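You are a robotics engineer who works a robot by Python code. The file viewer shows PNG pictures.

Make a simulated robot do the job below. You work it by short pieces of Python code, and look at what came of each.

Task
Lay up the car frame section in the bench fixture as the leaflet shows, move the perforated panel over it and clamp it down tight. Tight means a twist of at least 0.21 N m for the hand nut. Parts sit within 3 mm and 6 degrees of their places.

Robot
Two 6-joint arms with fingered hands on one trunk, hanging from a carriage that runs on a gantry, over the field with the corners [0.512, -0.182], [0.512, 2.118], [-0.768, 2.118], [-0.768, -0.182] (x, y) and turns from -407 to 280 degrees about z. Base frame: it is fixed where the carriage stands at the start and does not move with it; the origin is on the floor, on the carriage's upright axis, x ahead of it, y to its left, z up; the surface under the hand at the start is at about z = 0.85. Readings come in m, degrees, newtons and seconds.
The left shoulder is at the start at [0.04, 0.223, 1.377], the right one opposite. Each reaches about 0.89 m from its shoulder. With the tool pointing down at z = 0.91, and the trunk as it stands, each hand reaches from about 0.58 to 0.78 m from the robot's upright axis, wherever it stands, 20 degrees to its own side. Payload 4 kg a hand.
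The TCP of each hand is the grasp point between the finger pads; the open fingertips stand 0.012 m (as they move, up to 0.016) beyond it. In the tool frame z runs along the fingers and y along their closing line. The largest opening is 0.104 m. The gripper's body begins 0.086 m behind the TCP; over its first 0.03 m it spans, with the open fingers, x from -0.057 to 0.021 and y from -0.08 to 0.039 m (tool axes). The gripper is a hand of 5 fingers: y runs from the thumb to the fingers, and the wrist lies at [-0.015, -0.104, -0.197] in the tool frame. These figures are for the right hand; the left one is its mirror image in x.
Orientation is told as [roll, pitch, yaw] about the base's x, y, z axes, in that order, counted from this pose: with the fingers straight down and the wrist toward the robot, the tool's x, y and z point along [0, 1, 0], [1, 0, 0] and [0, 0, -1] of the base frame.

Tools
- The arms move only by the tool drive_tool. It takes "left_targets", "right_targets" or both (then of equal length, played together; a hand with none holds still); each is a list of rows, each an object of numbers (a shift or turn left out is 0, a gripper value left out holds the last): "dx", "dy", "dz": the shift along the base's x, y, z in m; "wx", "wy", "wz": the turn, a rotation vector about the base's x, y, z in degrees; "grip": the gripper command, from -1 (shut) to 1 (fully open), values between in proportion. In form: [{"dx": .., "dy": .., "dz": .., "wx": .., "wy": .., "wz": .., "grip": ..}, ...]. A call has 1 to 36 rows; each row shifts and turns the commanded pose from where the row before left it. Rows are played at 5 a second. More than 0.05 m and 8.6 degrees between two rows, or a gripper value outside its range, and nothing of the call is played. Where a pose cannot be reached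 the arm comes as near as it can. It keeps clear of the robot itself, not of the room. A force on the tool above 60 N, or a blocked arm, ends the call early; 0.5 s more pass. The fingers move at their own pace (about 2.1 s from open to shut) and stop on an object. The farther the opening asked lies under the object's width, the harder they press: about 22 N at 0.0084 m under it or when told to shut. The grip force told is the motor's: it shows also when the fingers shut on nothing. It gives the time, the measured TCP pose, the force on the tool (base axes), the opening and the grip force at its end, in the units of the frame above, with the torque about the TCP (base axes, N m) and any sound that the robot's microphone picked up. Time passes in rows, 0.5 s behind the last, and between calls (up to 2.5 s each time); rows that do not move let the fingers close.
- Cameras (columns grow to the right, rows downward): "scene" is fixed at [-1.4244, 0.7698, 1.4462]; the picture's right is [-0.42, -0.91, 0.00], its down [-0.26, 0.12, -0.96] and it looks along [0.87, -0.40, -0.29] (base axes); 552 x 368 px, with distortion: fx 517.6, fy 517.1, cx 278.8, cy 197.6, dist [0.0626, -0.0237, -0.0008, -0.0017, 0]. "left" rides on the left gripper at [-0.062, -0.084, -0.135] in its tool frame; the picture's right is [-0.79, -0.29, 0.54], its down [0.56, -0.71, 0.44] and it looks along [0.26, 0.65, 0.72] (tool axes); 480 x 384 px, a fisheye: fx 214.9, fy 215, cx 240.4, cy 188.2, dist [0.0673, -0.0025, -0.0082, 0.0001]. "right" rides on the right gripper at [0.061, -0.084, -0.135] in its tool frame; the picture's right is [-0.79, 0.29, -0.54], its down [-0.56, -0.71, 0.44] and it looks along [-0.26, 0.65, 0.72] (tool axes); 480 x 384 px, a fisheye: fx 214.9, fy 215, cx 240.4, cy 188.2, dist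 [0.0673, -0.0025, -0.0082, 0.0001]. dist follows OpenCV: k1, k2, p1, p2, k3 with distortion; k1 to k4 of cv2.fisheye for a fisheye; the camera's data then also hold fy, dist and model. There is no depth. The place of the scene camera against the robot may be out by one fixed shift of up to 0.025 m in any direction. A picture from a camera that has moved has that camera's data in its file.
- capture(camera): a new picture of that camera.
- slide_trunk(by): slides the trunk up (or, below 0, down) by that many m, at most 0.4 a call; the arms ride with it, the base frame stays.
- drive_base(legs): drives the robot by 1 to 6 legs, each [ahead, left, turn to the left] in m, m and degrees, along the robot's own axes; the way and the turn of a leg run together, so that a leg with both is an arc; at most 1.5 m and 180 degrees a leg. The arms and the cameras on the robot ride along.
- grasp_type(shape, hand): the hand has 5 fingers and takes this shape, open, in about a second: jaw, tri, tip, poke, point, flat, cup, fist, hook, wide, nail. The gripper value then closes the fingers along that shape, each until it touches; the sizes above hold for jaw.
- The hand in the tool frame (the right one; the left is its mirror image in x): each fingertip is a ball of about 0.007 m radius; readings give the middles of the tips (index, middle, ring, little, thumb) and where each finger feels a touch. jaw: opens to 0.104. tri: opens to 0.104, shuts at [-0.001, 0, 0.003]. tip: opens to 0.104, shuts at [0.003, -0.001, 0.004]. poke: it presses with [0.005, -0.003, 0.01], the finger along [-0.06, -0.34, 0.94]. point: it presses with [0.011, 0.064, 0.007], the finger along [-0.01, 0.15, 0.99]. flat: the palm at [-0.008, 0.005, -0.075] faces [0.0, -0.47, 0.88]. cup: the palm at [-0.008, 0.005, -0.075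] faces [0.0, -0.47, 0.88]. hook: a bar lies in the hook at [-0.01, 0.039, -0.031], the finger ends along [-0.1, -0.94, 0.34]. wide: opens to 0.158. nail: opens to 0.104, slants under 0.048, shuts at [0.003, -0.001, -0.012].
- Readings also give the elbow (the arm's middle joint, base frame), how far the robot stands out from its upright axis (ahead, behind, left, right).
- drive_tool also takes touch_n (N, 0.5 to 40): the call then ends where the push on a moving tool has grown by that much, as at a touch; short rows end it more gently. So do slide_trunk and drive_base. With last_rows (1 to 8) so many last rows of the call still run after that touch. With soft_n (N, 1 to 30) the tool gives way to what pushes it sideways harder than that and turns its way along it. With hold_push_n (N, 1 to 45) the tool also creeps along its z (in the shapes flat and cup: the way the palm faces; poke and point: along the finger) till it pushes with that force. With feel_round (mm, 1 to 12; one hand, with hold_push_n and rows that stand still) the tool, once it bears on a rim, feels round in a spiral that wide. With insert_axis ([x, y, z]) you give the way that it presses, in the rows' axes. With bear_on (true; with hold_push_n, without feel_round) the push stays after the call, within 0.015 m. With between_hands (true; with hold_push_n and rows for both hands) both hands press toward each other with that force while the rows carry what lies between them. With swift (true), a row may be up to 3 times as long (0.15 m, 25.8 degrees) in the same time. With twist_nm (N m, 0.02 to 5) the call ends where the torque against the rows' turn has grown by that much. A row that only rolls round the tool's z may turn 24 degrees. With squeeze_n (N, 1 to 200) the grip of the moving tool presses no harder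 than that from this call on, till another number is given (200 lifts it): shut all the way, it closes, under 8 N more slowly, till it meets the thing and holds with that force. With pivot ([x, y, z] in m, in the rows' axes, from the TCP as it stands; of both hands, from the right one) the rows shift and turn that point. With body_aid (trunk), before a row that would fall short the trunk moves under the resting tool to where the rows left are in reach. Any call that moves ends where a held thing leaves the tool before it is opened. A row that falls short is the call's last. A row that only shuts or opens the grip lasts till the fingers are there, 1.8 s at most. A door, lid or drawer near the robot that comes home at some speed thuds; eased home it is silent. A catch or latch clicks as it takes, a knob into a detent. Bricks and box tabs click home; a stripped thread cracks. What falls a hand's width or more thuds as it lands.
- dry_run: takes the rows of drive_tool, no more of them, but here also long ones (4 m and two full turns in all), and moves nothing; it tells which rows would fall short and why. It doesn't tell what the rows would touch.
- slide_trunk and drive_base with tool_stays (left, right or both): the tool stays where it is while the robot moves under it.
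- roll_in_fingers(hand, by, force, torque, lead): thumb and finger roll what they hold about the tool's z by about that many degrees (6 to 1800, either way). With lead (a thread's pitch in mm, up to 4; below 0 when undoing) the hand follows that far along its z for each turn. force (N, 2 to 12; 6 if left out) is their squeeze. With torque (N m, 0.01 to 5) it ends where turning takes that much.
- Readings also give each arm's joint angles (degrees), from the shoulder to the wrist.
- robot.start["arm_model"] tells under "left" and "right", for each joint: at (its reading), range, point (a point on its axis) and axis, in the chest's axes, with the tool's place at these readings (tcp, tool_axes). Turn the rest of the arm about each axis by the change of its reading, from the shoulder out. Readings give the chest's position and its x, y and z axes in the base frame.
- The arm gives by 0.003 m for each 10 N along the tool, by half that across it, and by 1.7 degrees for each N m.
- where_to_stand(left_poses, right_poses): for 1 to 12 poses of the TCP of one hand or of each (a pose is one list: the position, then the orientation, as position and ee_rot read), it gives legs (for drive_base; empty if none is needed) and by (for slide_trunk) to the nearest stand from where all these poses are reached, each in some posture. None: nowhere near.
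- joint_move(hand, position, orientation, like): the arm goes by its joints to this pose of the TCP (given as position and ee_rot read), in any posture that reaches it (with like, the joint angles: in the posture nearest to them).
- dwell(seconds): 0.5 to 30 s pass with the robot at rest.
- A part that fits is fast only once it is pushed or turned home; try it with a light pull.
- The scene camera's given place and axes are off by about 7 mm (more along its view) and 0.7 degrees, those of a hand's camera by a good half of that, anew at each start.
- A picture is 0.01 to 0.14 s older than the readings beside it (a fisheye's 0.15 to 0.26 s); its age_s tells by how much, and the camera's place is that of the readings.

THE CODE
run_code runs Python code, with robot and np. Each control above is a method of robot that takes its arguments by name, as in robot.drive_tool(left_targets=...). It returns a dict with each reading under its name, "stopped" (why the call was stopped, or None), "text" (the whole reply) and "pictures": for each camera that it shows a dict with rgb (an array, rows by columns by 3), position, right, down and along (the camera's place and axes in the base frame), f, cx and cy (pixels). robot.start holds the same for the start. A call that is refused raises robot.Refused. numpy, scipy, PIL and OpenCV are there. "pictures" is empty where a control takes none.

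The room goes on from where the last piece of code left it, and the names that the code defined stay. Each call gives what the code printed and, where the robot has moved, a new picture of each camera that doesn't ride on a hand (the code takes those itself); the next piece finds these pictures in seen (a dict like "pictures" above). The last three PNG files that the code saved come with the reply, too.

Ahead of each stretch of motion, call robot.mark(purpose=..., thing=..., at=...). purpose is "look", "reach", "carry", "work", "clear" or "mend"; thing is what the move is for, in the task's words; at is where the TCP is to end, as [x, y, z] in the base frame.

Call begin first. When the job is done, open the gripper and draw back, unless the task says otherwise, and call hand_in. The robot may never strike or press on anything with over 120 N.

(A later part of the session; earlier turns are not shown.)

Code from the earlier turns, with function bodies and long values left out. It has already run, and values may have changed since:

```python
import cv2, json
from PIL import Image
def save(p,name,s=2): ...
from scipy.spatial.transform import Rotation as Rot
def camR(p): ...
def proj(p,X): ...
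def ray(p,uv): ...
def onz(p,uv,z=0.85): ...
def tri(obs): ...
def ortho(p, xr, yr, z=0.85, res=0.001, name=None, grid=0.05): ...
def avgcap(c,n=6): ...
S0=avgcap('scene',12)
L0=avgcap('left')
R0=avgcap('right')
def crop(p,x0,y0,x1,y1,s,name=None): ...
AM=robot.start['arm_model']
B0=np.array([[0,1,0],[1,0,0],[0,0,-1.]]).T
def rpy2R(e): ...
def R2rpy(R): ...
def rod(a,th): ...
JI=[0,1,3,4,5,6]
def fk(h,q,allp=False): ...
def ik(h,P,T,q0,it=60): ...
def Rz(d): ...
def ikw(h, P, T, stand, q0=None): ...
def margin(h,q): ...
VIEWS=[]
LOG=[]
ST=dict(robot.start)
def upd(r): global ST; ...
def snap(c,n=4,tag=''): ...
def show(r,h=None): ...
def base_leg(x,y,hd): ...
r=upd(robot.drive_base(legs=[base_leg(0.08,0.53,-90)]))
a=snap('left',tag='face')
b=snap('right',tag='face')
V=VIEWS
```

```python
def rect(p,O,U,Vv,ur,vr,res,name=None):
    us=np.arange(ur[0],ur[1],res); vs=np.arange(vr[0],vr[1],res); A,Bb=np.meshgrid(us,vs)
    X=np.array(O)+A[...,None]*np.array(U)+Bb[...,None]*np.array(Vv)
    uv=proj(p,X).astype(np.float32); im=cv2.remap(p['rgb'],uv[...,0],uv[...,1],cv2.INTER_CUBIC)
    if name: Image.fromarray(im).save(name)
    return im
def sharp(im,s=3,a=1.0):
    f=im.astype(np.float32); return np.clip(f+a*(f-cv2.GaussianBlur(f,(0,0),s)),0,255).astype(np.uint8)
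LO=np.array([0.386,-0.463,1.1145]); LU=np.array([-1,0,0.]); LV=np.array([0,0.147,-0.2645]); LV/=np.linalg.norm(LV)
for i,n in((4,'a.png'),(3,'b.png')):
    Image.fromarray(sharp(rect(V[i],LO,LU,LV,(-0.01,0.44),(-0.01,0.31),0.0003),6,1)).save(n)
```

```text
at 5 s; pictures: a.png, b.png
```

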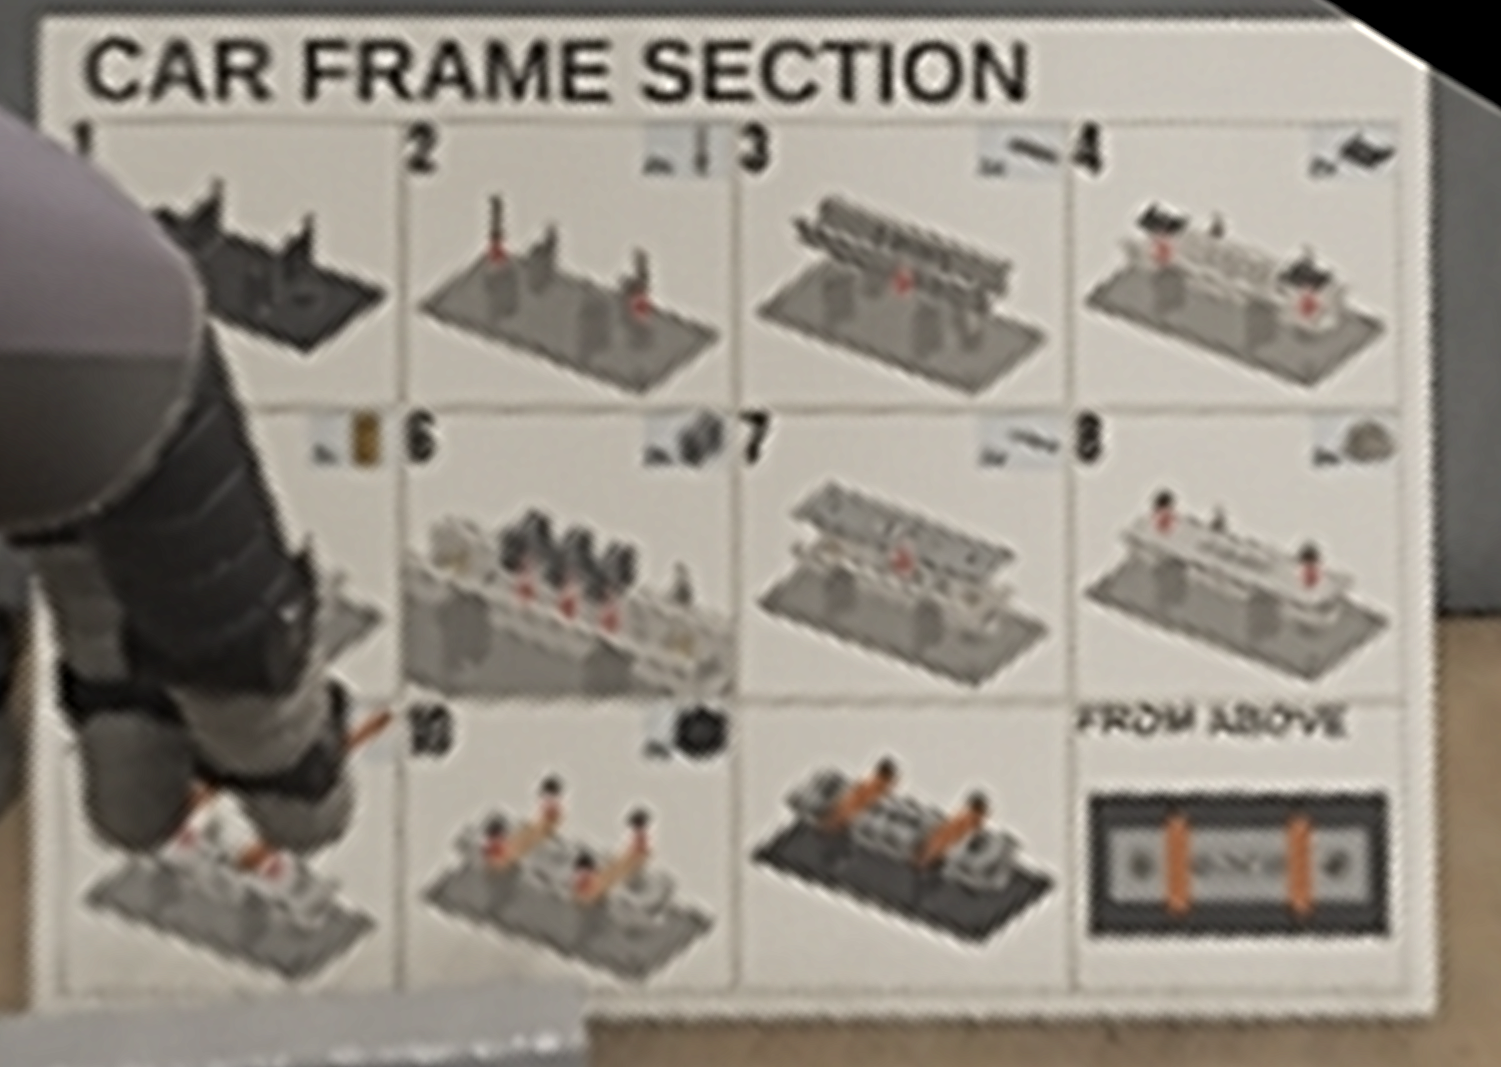

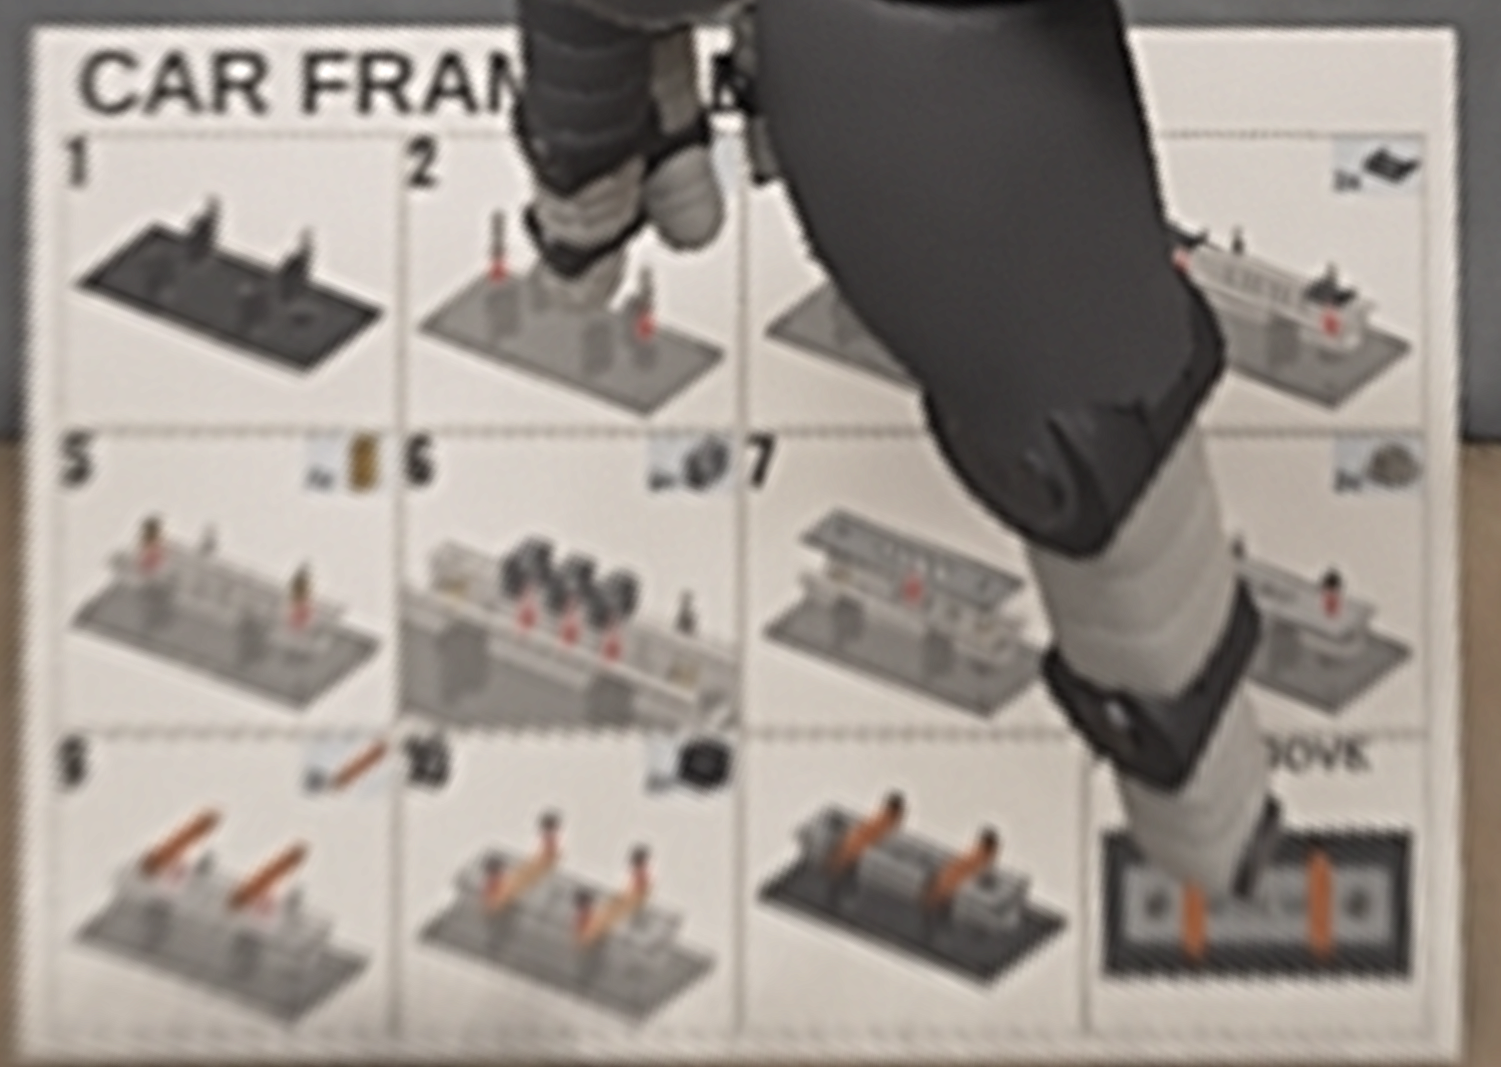

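```python
def vcam(p,T,w,n=400,up=None):
    o=np.array(p['position']); a=np.array(T,float)-o; d=np.linalg.norm(a); a/=d
    if up is None: up=np.array([0,0,1.]) if abs(a[2])<0.9 else np.array([0,-1,0.])
    r=np.cross(a,up); r/=np.linalg.norm(r); dn=np.cross(a,r)
    f=n*d/w
    return dict(position=o,right=r,down=dn,along=a,f=f,fy=f,cx=(n-1)/2,cy=(n-1)/2,dist=np.zeros(5),model='radial',n=n)
def vview(p,T,w,n=400,up=None,ov=None,sh=0.7,label=None,gain=1.0):
    v=vcam(p,T,w,n,up); U,Vv=np.meshgrid(np.arange(n),np.arange(n))
    X=v['position']+v['along']+((U-v['cx'])/v['f'])[...,None]*v['right']+((Vv-v['cy'])/v['f'])[...,None]*v['down']
    uv=proj(p,X).astype(np.float32); im=cv2.remap(p['rgb'],uv[...,0],uv[...,1],cv2.INTER_CUBIC)
    if sh: im=sharp(im,max(0.5,v['f']/p['f']*1.0),sh)
    if gain!=1: im=(255*(im/255.)**(1/gain)).astype(np.uint8)
    im=np.ascontiguousarray(im)
    if ov:
        for c in ov:
            col=(0,255,0)
            if isinstance(c,tuple): c,col=c
            c=np.atleast_2d(c); q=proj(v,c)
            if np.abs(q).max()>5000: continue
            if len(q)==1: cv2.drawMarker(im,tuple(int(round(t)) for t in q[0]),col,cv2.MARKER_CROSS,9,1)
            else: cv2.polylines(im,[np.round(q*16).astype(np.int32)],False,col,1,cv2.LINE_AA,4)
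    cv2.putText(im,label or 'v%s'%p.get('id','S'),(3,14),0,0.5,(255,255,0),1)
    v['rgb']=im
    return v
def tile(vs,name,cols=4):
    ims=[v['rgb'] if isinstance(v,dict) else v for v in vs]
    while len(ims)%cols: ims.append(np.zeros_like(ims[0]))
    Image.fromarray(np.vstack([np.hstack(ims[i:i+cols]) for i in range(0,len(ims),cols)])).save(name)
def circ(c,r,n=48,R=np.eye(3)):
    t=np.linspace(0,2*np.pi,n+1); return np.array(c)+np.stack([r*np.cos(t),r*np.sin(t),0*t],1)@R.T
T=[0.465,-0.05,0.90]
tile([vview(p,T,0.16) for p in (V[1],V[2],V[3],V[4],S0)]+[vview(V[2],[0.31,0,0.88],0.08,gain=1.5),vview(V[4],[0.31,0,0.88],0.08,gain=1.5),vview(V[4],[0.06,0,0.88],0.08,gain=1.5)],'a.png')
tile([vview(p,[0.665,-0.2,0.87],0.09) for p in (V[0],V[1],V[2],V[3])]+[vview(p,[0.665,0.08,0.87],0.09) for p in (V[0],V[1],S0)]+[vview(V[2],[0.41,0.03,0.87],0.09)]+[vview(p,[0.59,-0.09,0.855],0.09) for p in (V[0],V[1],V[2],V[3])],'b.png')
tile([vview(V[4],[0.19,0,0.89],0.45,800,gain=1.5),vview(V[2],[0.38,-0.22,0.87],0.42,800)],'c.png',2)
```

```text
at 5 s; pictures: a.png, b.png, c.png
```

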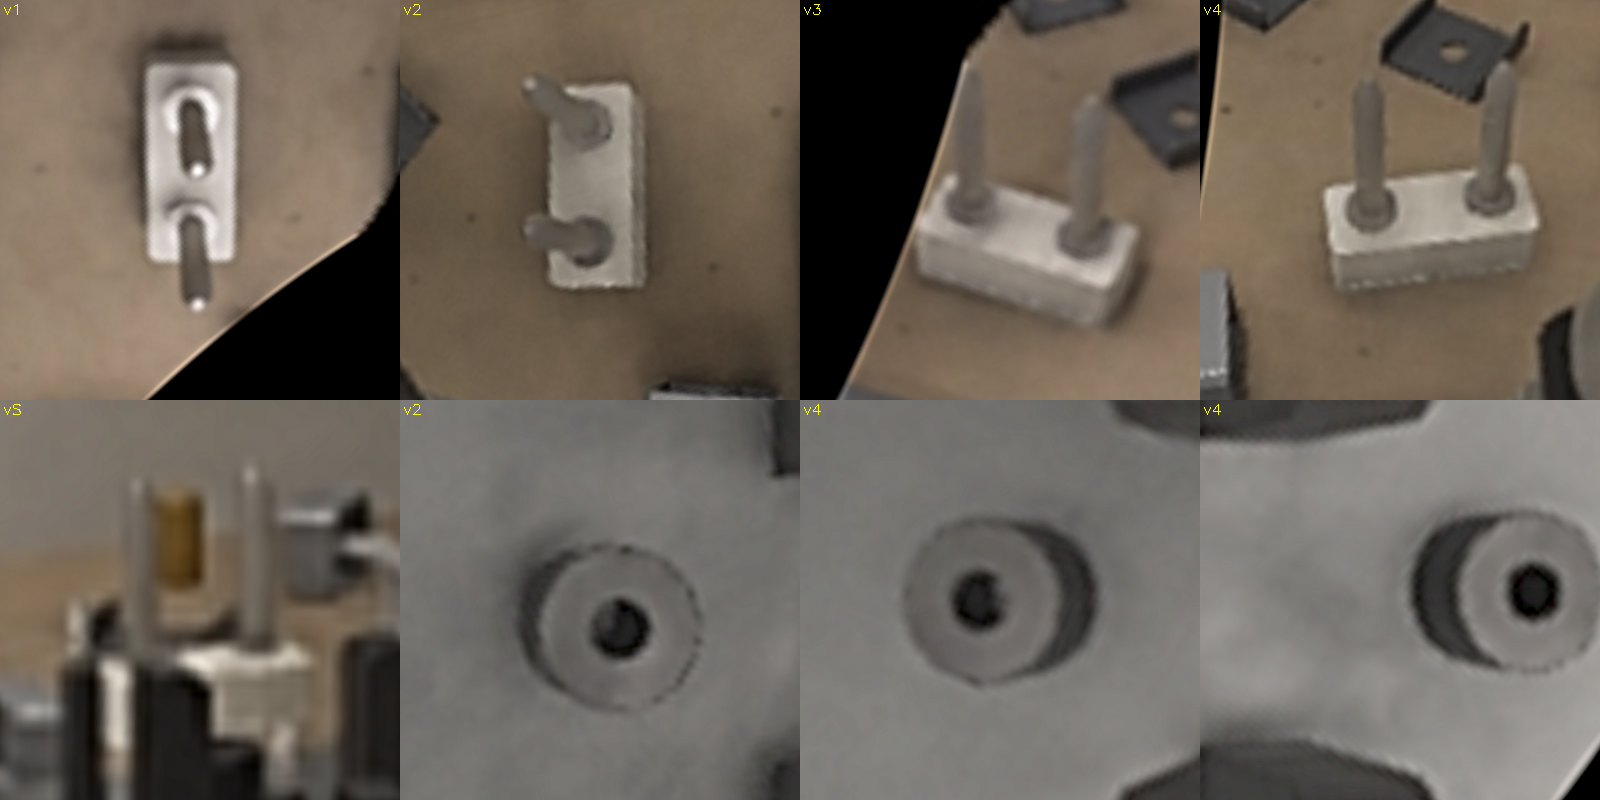

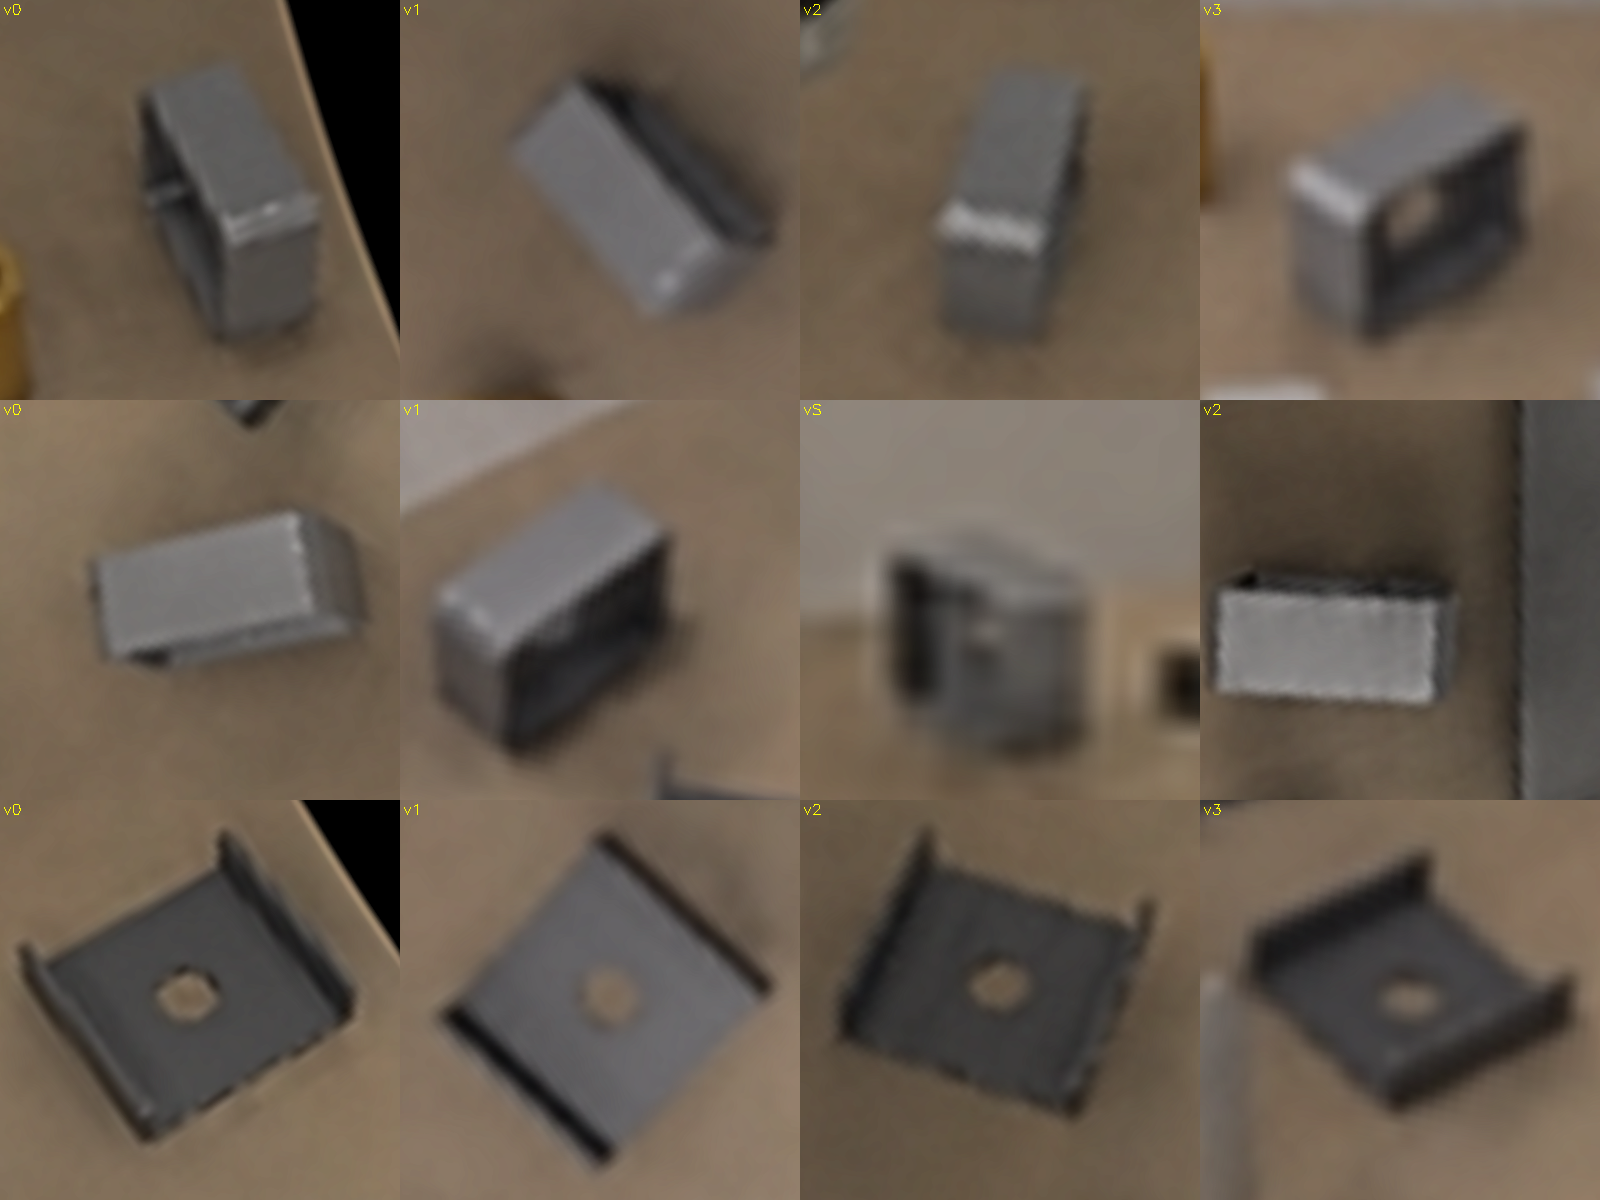

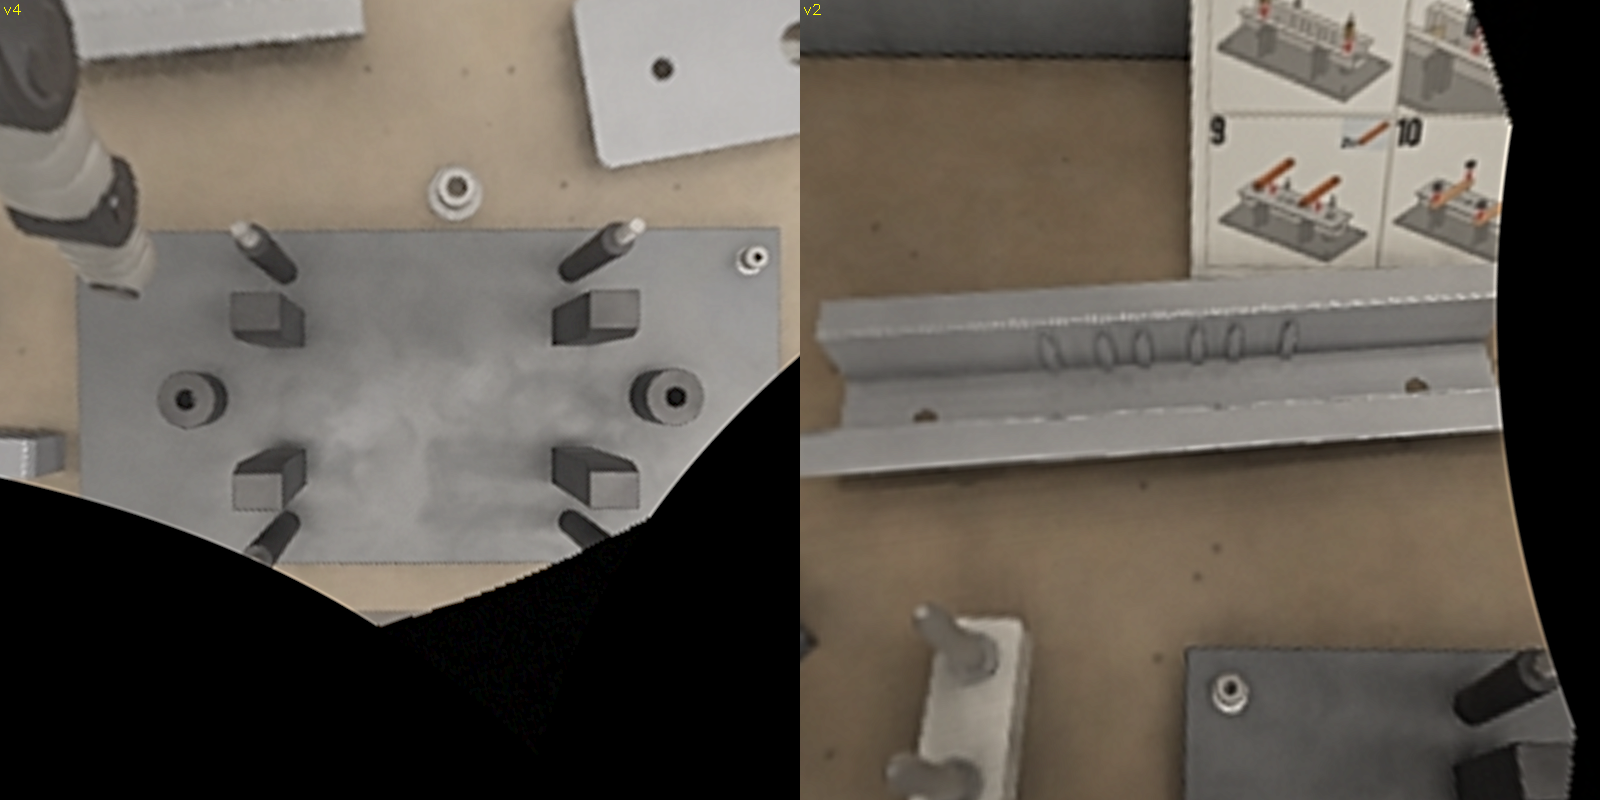

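```python
import scipy.ndimage as ndi
S0['cam']='scene'; S0['id']='S'
CAL={'left':np.zeros(6),'right':np.zeros(6),'scene':np.zeros(6)}
VN={}
def cor(p,cal=None,vn=None):
    c=CAL[p['cam']] if cal is None else cal
    n=VN.get(p['id'],np.zeros(6)) if vn is None else vn
    R=camR(p).T; U,_,Wt=np.linalg.svd(R); R=U@Wt
    q=dict(p); pos=np.array(p['position'])+R@c[:3]; R=R@Rot.from_rotvec(c[3:]).as_matrix()
    Rn=Rot.from_rotvec(n[3:]).as_matrix(); o=p.get('tcp',pos)
    q['position']=o+Rn@(pos-o)+n[:3]; R=Rn@R
    q['right'],q['down'],q['along']=R.T
    return q
def gray(p):
    return p['rgb'].astype(np.float32)@np.array([.33,.34,.33],np.float32)
def samp(p,X,g=None):
    g=gray(p) if g is None else g
    uv=proj(p,X); return ndi.map_coordinates(g,[uv[...,1],uv[...,0]],order=3,mode='nearest')
def find_circ(p,X,r,pol=1,sr=0.005,g=None,R=np.eye(3)):
    # pol=+1: darker inside. best centre on plane
    g=gray(p) if g is None else g
    res=0.0002; n=int((sr+r+0.004)/res); ax=np.arange(-n,n+1)*res; A,Bb=np.meshgrid(ax,ax)
    pt=samp(p,np.array(X)+A[...,None]*R[:,0]+Bb[...,None]*R[:,1],g)
    rr=np.hypot(A,Bb); w=0.0009
    K=(rr-r)*np.exp(-(rr-r)**2/(2*w*w))/np.maximum(rr,r/2); m=int((r+0.003)/res); K=K[n-m:n+m+1,n-m:n+m+1]; K=K-K.mean()
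    s=cv2.matchTemplate(pt.astype(np.float32),(pol*K).astype(np.float32),cv2.TM_CCOEFF_NORMED)
    k=s.shape[0]//2; yy,xx=np.mgrid[-k:k+1,-k:k+1]; s2=np.where(np.hypot(xx,yy)*res<=sr,s,-1)
    i,j=np.unravel_index(s2.argmax(),s.shape)
    di=0.5*(s[i-1,j]-s[i+1,j])/(s[i-1,j]-2*s[i,j]+s[i+1,j]); dj=0.5*(s[i,j-1]-s[i,j+1])/(s[i,j-1]-2*s[i,j]+s[i,j+1])
    di=np.clip(di,-1,1);dj=np.clip(dj,-1,1)
    Xc=np.array(X)+(j+dj-k)*res*R[:,0]+(i+di-k)*res*R[:,1]
    return Xc,float(s[i,j])
# hand-picked pixels (2x pictures)
PK={
'bossL':{2:(835,641),4:(607,679)},
'bossR':{4:(921,475),5:(79,430)},
'scrFL':{2:(784,517),3:(43,346)},
'scrFR':{4:(894,367),5:(182,405)},
'brA':{0:(909,385),1:(181,432),2:(547,453),3:(83,192),4:(364,667)},
'brB':{0:(786,390),1:(155,332),4:(343,750)},
'slvA':{0:(875,254),1:(285,372),2:(472,382),4:(285,645)},
'slvB':{0:(847,691),2:(624,705)},
'chL':{1:(253,561),3:(175,226)},
'chR':{3:(217,432),4:(557,416)},
'panL':{3:(224,681),4:(766,319),5:(208,300)},
'panR':{4:(895,160),5:(423,401)},
'colA':{3:(111,563),4:(707,450)},
}
LM={}
for k,o in PK.items():
    X,e=tri([(V[i],np.array(uv)/2-0.25) for i,uv in o.items()]); LM[k]=X; print(k,X,e*1000)
for nm,o in dict(n1=[(V[5],(208/2,499/2)),(S0,(190+812/6,110+745/6))],n2=[(V[5],(192/2,587/2)),(S0,(190+712/6,110+783/6))],n3=[(V[5],(188/2,658/2)),(S0,(190+636/6,110+817/6))],bossR=[(V[5],(79/2,430/2)),(S0,(190+670/6,110+640/6))]).items(): print(nm,tri(o))
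```

```text
bossL [0.3086 0.0025 0.8957] [2.8125 2.8125]
bossR [ 0.0387 -0.0002  0.8969] [2.3717 2.3717]
scrFL [ 0.3635 -0.0735  0.8727] [1.2703 1.2703]
scrFR [-0.0157 -0.0797  0.8738] [1.6152 1.6152]
brA [ 0.5915 -0.092   0.8552] [2.669  4.2063 2.7755 1.435  3.7855]
brB [ 0.657  -0.001   0.8579] [3.3793 2.2282 3.9531]
slvA [ 0.6913 -0.1438  0.8924] [2.4101 3.2582 1.7933 3.766 ]
slvB [0.4362 0.0932 0.8922] [0.126 0.126]
chL [ 0.5205 -0.2153  0.8606] [0.6742 0.6742]
chR [ 0.2533 -0.2376  0.8706] [1.9837 1.9837]
panL [ 0.038  -0.1856  0.8792] [3.2426 3.4328 2.2633]
panR [-0.2293 -0.2392  0.8704] [0.7106 0.7106]
colA [ 0.1547 -0.1211  0.8808] [1.6862 1.6862]
n1 (array([-0.0843, -0.0177,  0.8609]), array([0.0019, 0.0019]))
n2 (array([-0.1115,  0.0577,  0.8612]), array([0.0011, 0.0011]))
n3 (array([-0.1359,  0.1144,  0.861 ]), array([0.0005, 0.0005]))
bossR (array([0.0453, 0.0013, 0.8822]), array([0.0011, 0.0011]))
at 5 s; pictures: none, as the robot has not moved
```

```python
RAD=dict(bossL=(0.0055,1),bossR=(0.0055,1),scrFL=(0.003,1),scrFR=(0.003,1),brA=(0.0065,-1),brB=(0.0065,-1),slvA=(0.005,1),slvB=(0.0055,1),chL=(0.006,1),chR=(0.006,1),panL=(0.006,1),panR=(0.006,1),colA=(0.0055,1))
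OBS={}
ts=[]
for k,o in PK.items():
    for i,uv in o.items():
        X=onz(V[i],np.array(uv)/2-0.25,LM[k][2]); Xc,s=find_circ(V[i],X,*RAD[k],sr=0.004)
        OBS[(k,i)]=proj(V[i],Xc)
        ts.append(vview(V[i],X,0.04,200,ov=[circ(Xc,RAD[k][0])],label='%s %d %.2f'%(k,i,s),gain=1.3))
tile(ts,'a.png',8)
```

```text
at 5 s; pictures: a.png
```

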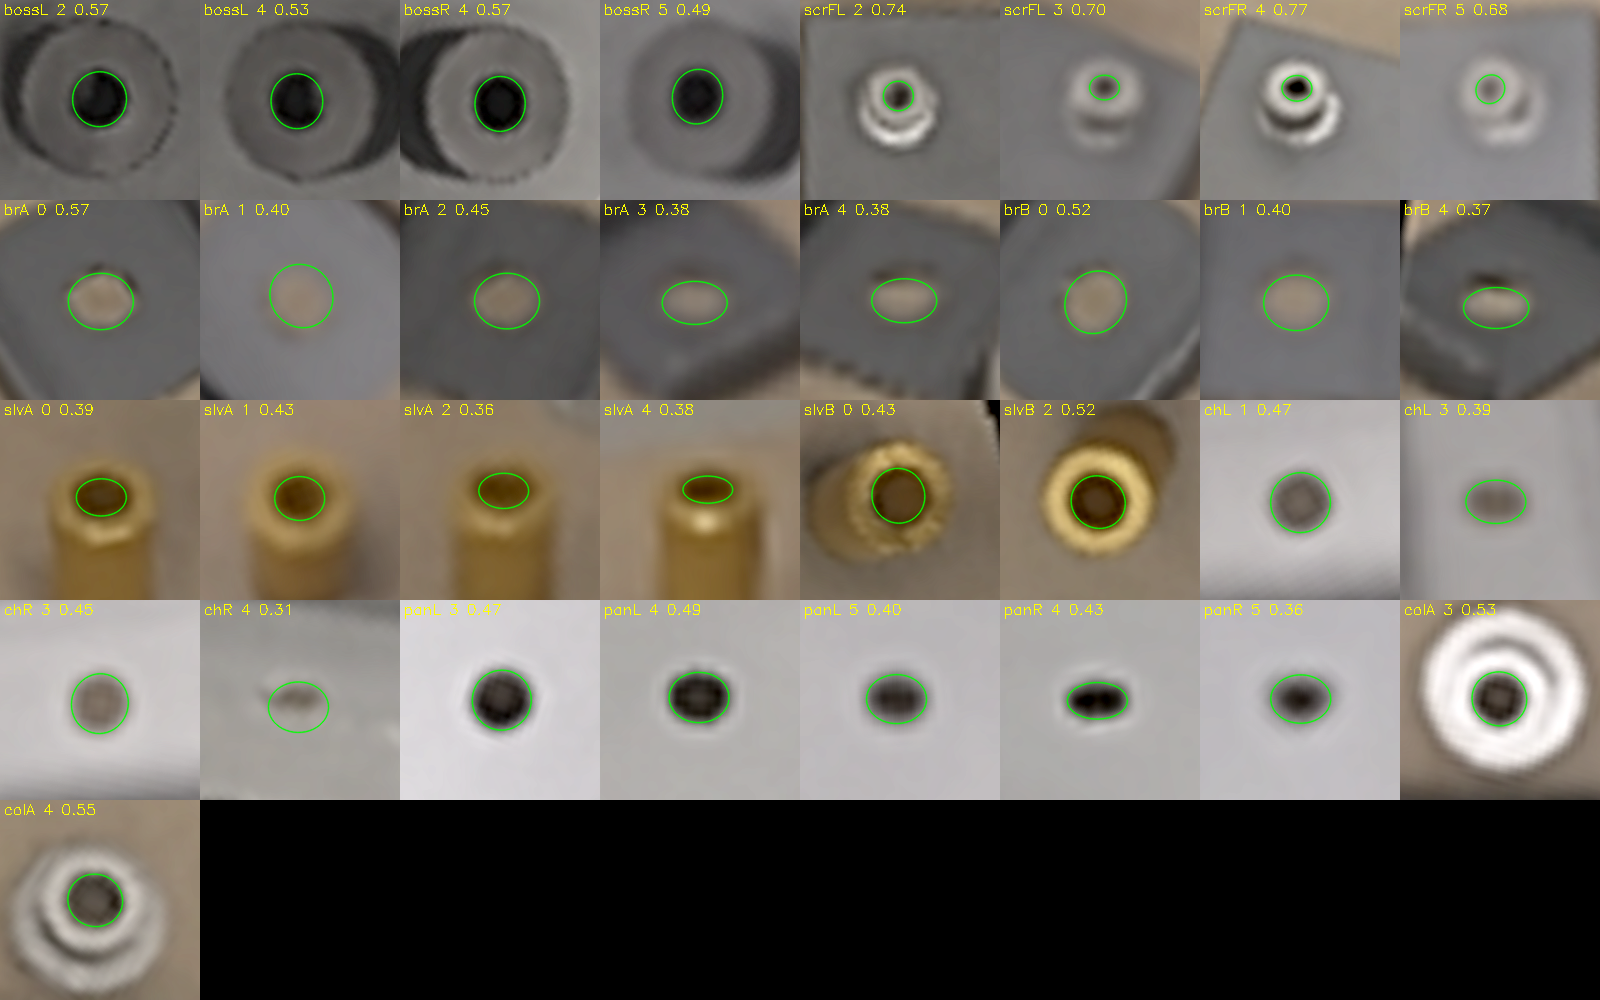

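```python
from scipy.sparse import lil_matrix
del OBS[('chR',4)]
PRI=[]  # extra priors: functions of LM dict -> residual list
def getv(i): return S0 if i=='S' else VIEWS[i]
def BA(verbose=True,sp=0.0004,sa=0.1,pxs=0.3):
    cnt={}
    for (k,i) in OBS: cnt[k]=cnt.get(k,0)+1
    ks=[k for k in cnt if cnt[k]>=2]; vs=sorted({i for (k,i) in OBS if k in ks},key=str); cams=['left','right','scene']
    x0=np.concatenate([CAL[c] for c in cams]+[VN.get(i,np.zeros(6)) for i in vs]+[LM[k] for k in ks])
    nv=18+6*len(vs); byv={i:[k for k in ks if (k,i) in OBS] for i in vs}; ki={k:j for j,k in enumerate(ks)}
    cs={'left':np.r_[[.003]*3,[np.radians(.3)]*3],'right':np.r_[[.003]*3,[np.radians(.3)]*3],'scene':np.r_[[.015]*3,[np.radians(.6)]*3]}
    vsig=np.r_[[sp]*3,[np.radians(sa)]*3]
    def rv(x,j):
        i=vs[j];p=getv(i); c=cams.index(p['cam']); q=cor(p,x[6*c:6*c+6],x[18+6*j:24+6*j]); L=x[nv:].reshape(-1,3)
        return (proj(q,L[[ki[k] for k in byv[i]]])-np.array([OBS[(k,i)] for k in byv[i]])).ravel()/pxs
    def rp(x):
        L=dict(zip(ks,x[nv:].reshape(-1,3)))
        return np.concatenate([x[6*c:6*c+6]/cs[cams[c]] for c in range(3)]+[x[18+6*j:24+6*j]/vsig for j in range(len(vs))]+[np.atleast_1d(f(L)) for f in PRI])
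    x=x0.copy()
    for it in range(8):
        Js=[];rs=[]
        for j,i in enumerate(vs):
            r0=rv(x,j); J=np.zeros((len(r0),len(x))); c=cams.index(getv(i)['cam'])
            for a in list(range(6*c,6*c+6))+list(range(18+6*j,24+6*j)):
                y=x.copy();y[a]+=1e-6;J[:,a]=(rv(y,j)-r0)/1e-6
            for a in range(3):
                y=x.copy();y[nv+a::3]+=1e-6;d=(rv(y,j)-r0)/1e-6
                for m,k in enumerate(byv[i]): J[2*m:2*m+2,nv+3*ki[k]+a]=d[2*m:2*m+2]
            w=np.ones_like(r0) if it<2 else np.repeat(1/np.sqrt(1+(np.linalg.norm(r0.reshape(-1,2),axis=1)/2.0)**2),2)
            Js.append(J*w[:,None]);rs.append(r0*w)
        r0=rp(x);J=np.zeros((len(r0),len(x)))
        for a in range(len(x)):
            y=x.copy();y[a]+=1e-6;J[:,a]=(rp(y)-r0)/1e-6
        J=np.vstack(Js+[J]);rr=np.concatenate(rs+[r0]); H=J.T@J+1e-3*np.eye(len(x)); x=x-np.linalg.solve(H,J.T@rr)
    sd=np.sqrt(np.diag(np.linalg.inv(H)))
    for c in range(3): CAL[cams[c]]=x[6*c:6*c+6].copy()
    for j,i in enumerate(vs): VN[i]=x[18+6*j:24+6*j].copy()
    for k in ks: LM[k]=x[nv+3*ki[k]:nv+3*ki[k]+3].copy()
    U=np.r_[[1000]*3,[57.3]*3]
    for c in range(3): print(cams[c],(CAL[cams[c]]*U).round(2),'sd',(sd[6*c:6*c+6]*U).round(2))
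    for j,i in enumerate(vs):
        e=np.linalg.norm(rv(x,j).reshape(-1,2),axis=1)*pxs
        if verbose or j>=len(vs)-3 : print('v',i,(VN[i]*U).round(2),'n',len(e),'rms %.2f'%np.sqrt((e**2).mean()),[(k,round(v,1)) for k,v in zip(byv[i],e) if v>0.8])
    if verbose:
        for k in ks: print(k,LM[k],(sd[nv+3*ki[k]:nv+3*ki[k]+3]*1000).round(1),cnt[k])
PRI.append(lambda L:[(L['bossL'][2]-L['bossR'][2])/0.0002,(L['scrFL'][2]-L['scrFR'][2])/0.0002,(L['brA'][2]-L['brB'][2])/0.0003,(L['slvA'][2]-L['slvB'][2])/0.0003,(L['chL'][2]-L['chR'][2])/0.0003,(L['brA'][2]-0.852)/0.003])
BA()
```

```text
Traceback (most recent call last):
  File "code10", line 48, in <module>
    BA()
    ~~^^
  File "code10", line 32, in BA
    r0=rp(x);J=np.zeros((len(r0),len(x)))
  File "code10", line 19, in rp
    return np.concatenate([x[6*c:6*c+6]/cs[cams[c]] for c in range(3)]+[x[18+6*j:24+6*j]/vsig for j in range(len(vs))]+[np.atleast_1d(f(L)) for f in PRI])
                                                                                                                                      ~^^^
  File "code10", line 47, in <lambda>
    PRI.append(lambda L:[(L['bossL'][2]-L['bossR'][2])/0.0002,(L['scrFL'][2]-L['scrFR'][2])/0.0002,(L['brA'][2]-L['brB'][2])/0.0003,(L['slvA'][2]-L['slvB'][2])/0.0003,(L['chL'][2]-L['chR'][2])/0.0003,(L['brA'][2]-0.852)/0.003])
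                                                                                                                                                                                    ~^^^^^^^
KeyError: 'chR'
at 5 s; pictures: none, as the robot has not moved
```

```python
PRI[:]=[lambda L:[(L['bossL'][2]-L['bossR'][2])/0.0002,(L['scrFL'][2]-L['scrFR'][2])/0.0002,(L['brA'][2]-L['brB'][2])/0.0003,(L['slvA'][2]-L['slvB'][2])/0.0003,(L['brA'][2]-0.852)/0.003]]
BA()
ims=[ortho(cor(V[i]),(-0.1,0.8),(-0.35,0.15),res=0.001,grid=0) for i in range(6)]
tile(ims,'a.png',2)
```

```text
left [ 2.05  1.59 -1.64  0.16  0.37 -0.07] sd [1.49 1.78 1.52 0.18 0.17 0.16]
right [ 1.78  0.89  2.49  0.02 -0.14 -0.16] sd [2.55 2.   1.85 0.23 0.21 0.18]
scene [0. 0. 0. 0. 0. 0.] sd [15.  15.  15.   0.6  0.6  0.6]
v 0 [-0.28  0.32  0.03  0.07  0.08 -0.09] n 4 rms 0.18 []
v 1 [ 0.11  0.06  0.02  0.02 -0.04 -0.03] n 4 rms 0.12 []
v 2 [-0.02 -0.72  0.01 -0.18 -0.    0.03] n 5 rms 0.24 []
v 3 [ 0.04 -0.14  0.1  -0.02 -0.03  0.  ] n 5 rms 0.17 []
v 4 [ 0.19  0.27 -0.05  0.05 -0.02  0.04] n 9 rms 0.15 []
v 5 [-0.04  0.21 -0.14  0.08  0.02  0.05] n 4 rms 0.21 []
bossL [0.3049 0.0035 0.8982] [1.  1.3 2.4] 2
bossR [0.0358 0.0022 0.8983] [1.6 1.6 2.4] 2
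scrFL [ 0.3598 -0.0757  0.8796] [1.2 1.7 2.4] 2
scrFR [-0.0184 -0.0776  0.8796] [2.  2.  2.4] 2
brA [ 0.5882 -0.0937  0.8536] [2.  1.9 2.3] 5
brB [ 0.6554 -0.0017  0.8537] [2.2 1.7 2.4] 3
slvA [ 0.6878 -0.1459  0.8929] [2.6 2.3 2.3] 4
slvB [0.4324 0.0907 0.8929] [1.1 1.  2.3] 2
chL [ 0.5218 -0.2164  0.8563] [2.1 2.5 2.8] 2
panL [ 0.0355 -0.1855  0.8766] [1.9 2.4 2.5] 3
panR [-0.2293 -0.2337  0.8753] [3.4 3.4 3. ] 2
colA [ 0.1529 -0.1212  0.8698] [1.4 2.  2.8] 2
at 5 s; pictures: a.png
```

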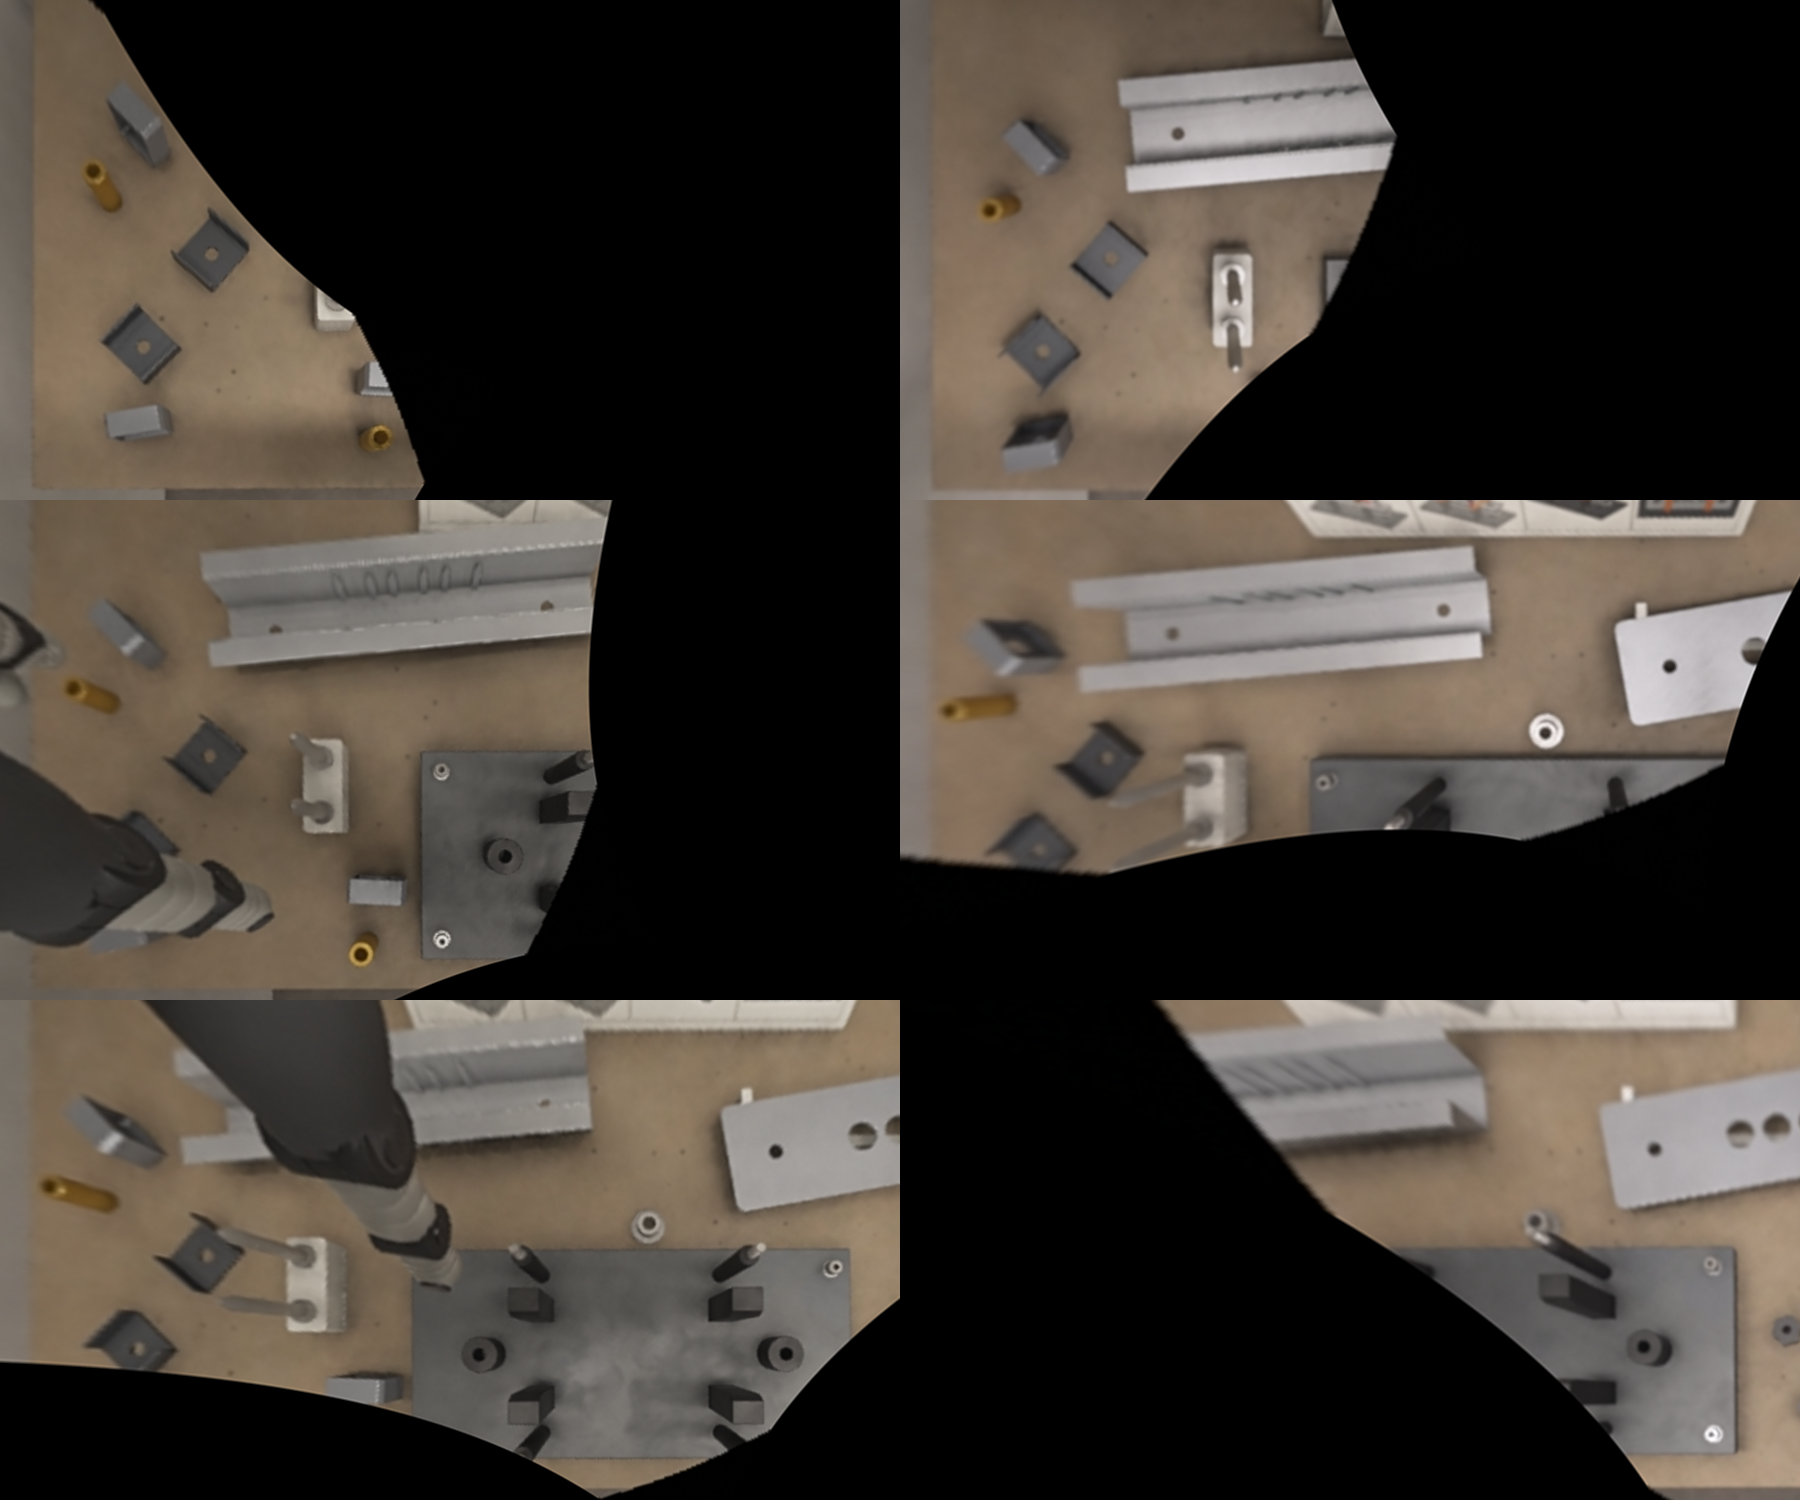

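```python
T=[0.465,-0.05,0.90]
vv=[vview(cor(p),T,0.16) for p in (V[1],V[2],V[3],V[4])]
print(tri([(vv[0],(198,170)),(vv[1],(131,85)),(vv[2],(293,99)),(vv[3],(304,66))]))
print(tri([(vv[0],(198,303)),(vv[1],(130,232)),(vv[2],(168,64)),(vv[3],(168,77))]))
print(tri([(vv[0],(191,111)),(vv[1],(186,122)),(vv[2],(283,234)),(vv[3],(290,194))]))
print(tri([(vv[0],(190,228)),(vv[1],(188,240)),(vv[2],(172,200)),(vv[3],(171,208))]))
def cyl(p,c,r,z0,z1,ax=None):
    c=np.array([c[0],c[1],0.]); d=c-np.array(p['position']); d[2]=0; d/=np.linalg.norm(d); n=np.array([-d[1],d[0],0])
    return [circ(c+[0,0,z0],r),circ(c+[0,0,z1],r)]+[np.array([c+s*r*n+[0,0,z0],c+s*r*n+[0,0,z1]]) for s in(1,-1)]
def box(c,h,yaw=0,R=None):
    R=Rz(yaw) if R is None else R
    P=lambda a,b,d:np.array(c)+R@(np.array(h)*[a,b,d])
    return [np.array([P(-1,-1,z),P(1,-1,z),P(1,1,z),P(-1,1,z),P(-1,-1,z)]) for z in(-1,1)]+[np.array([P(a,b,-1),P(a,b,1)]) for a in(-1,1) for b in(-1,1)]
tile([vview(cor(V[i]),[0.26,-0.05,0.92],0.14,530,gain=1.6) for i in (2,3,4)]+[vview(cor(V[i]),[0.08,-0.05,0.92],0.14,530,gain=1.6) for i in (4,5)]+[vview(S0,[0.17,0.0,0.92],0.3,530,gain=1.6)],'a.png',3)
```

```text
(array([ 0.4692, -0.0854,  0.9631]), array([0.0013, 0.0039, 0.0011, 0.0035]))
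(array([ 0.4692, -0.0361,  0.964 ]), array([0.0012, 0.0039, 0.0016, 0.0034]))
(array([ 0.4695, -0.0852,  0.892 ]), array([0.0016, 0.0039, 0.0015, 0.0031]))
(array([ 0.4695, -0.036 ,  0.8921]), array([0.0017, 0.003 , 0.0015, 0.0029]))
at 5 s; pictures: a.png
```

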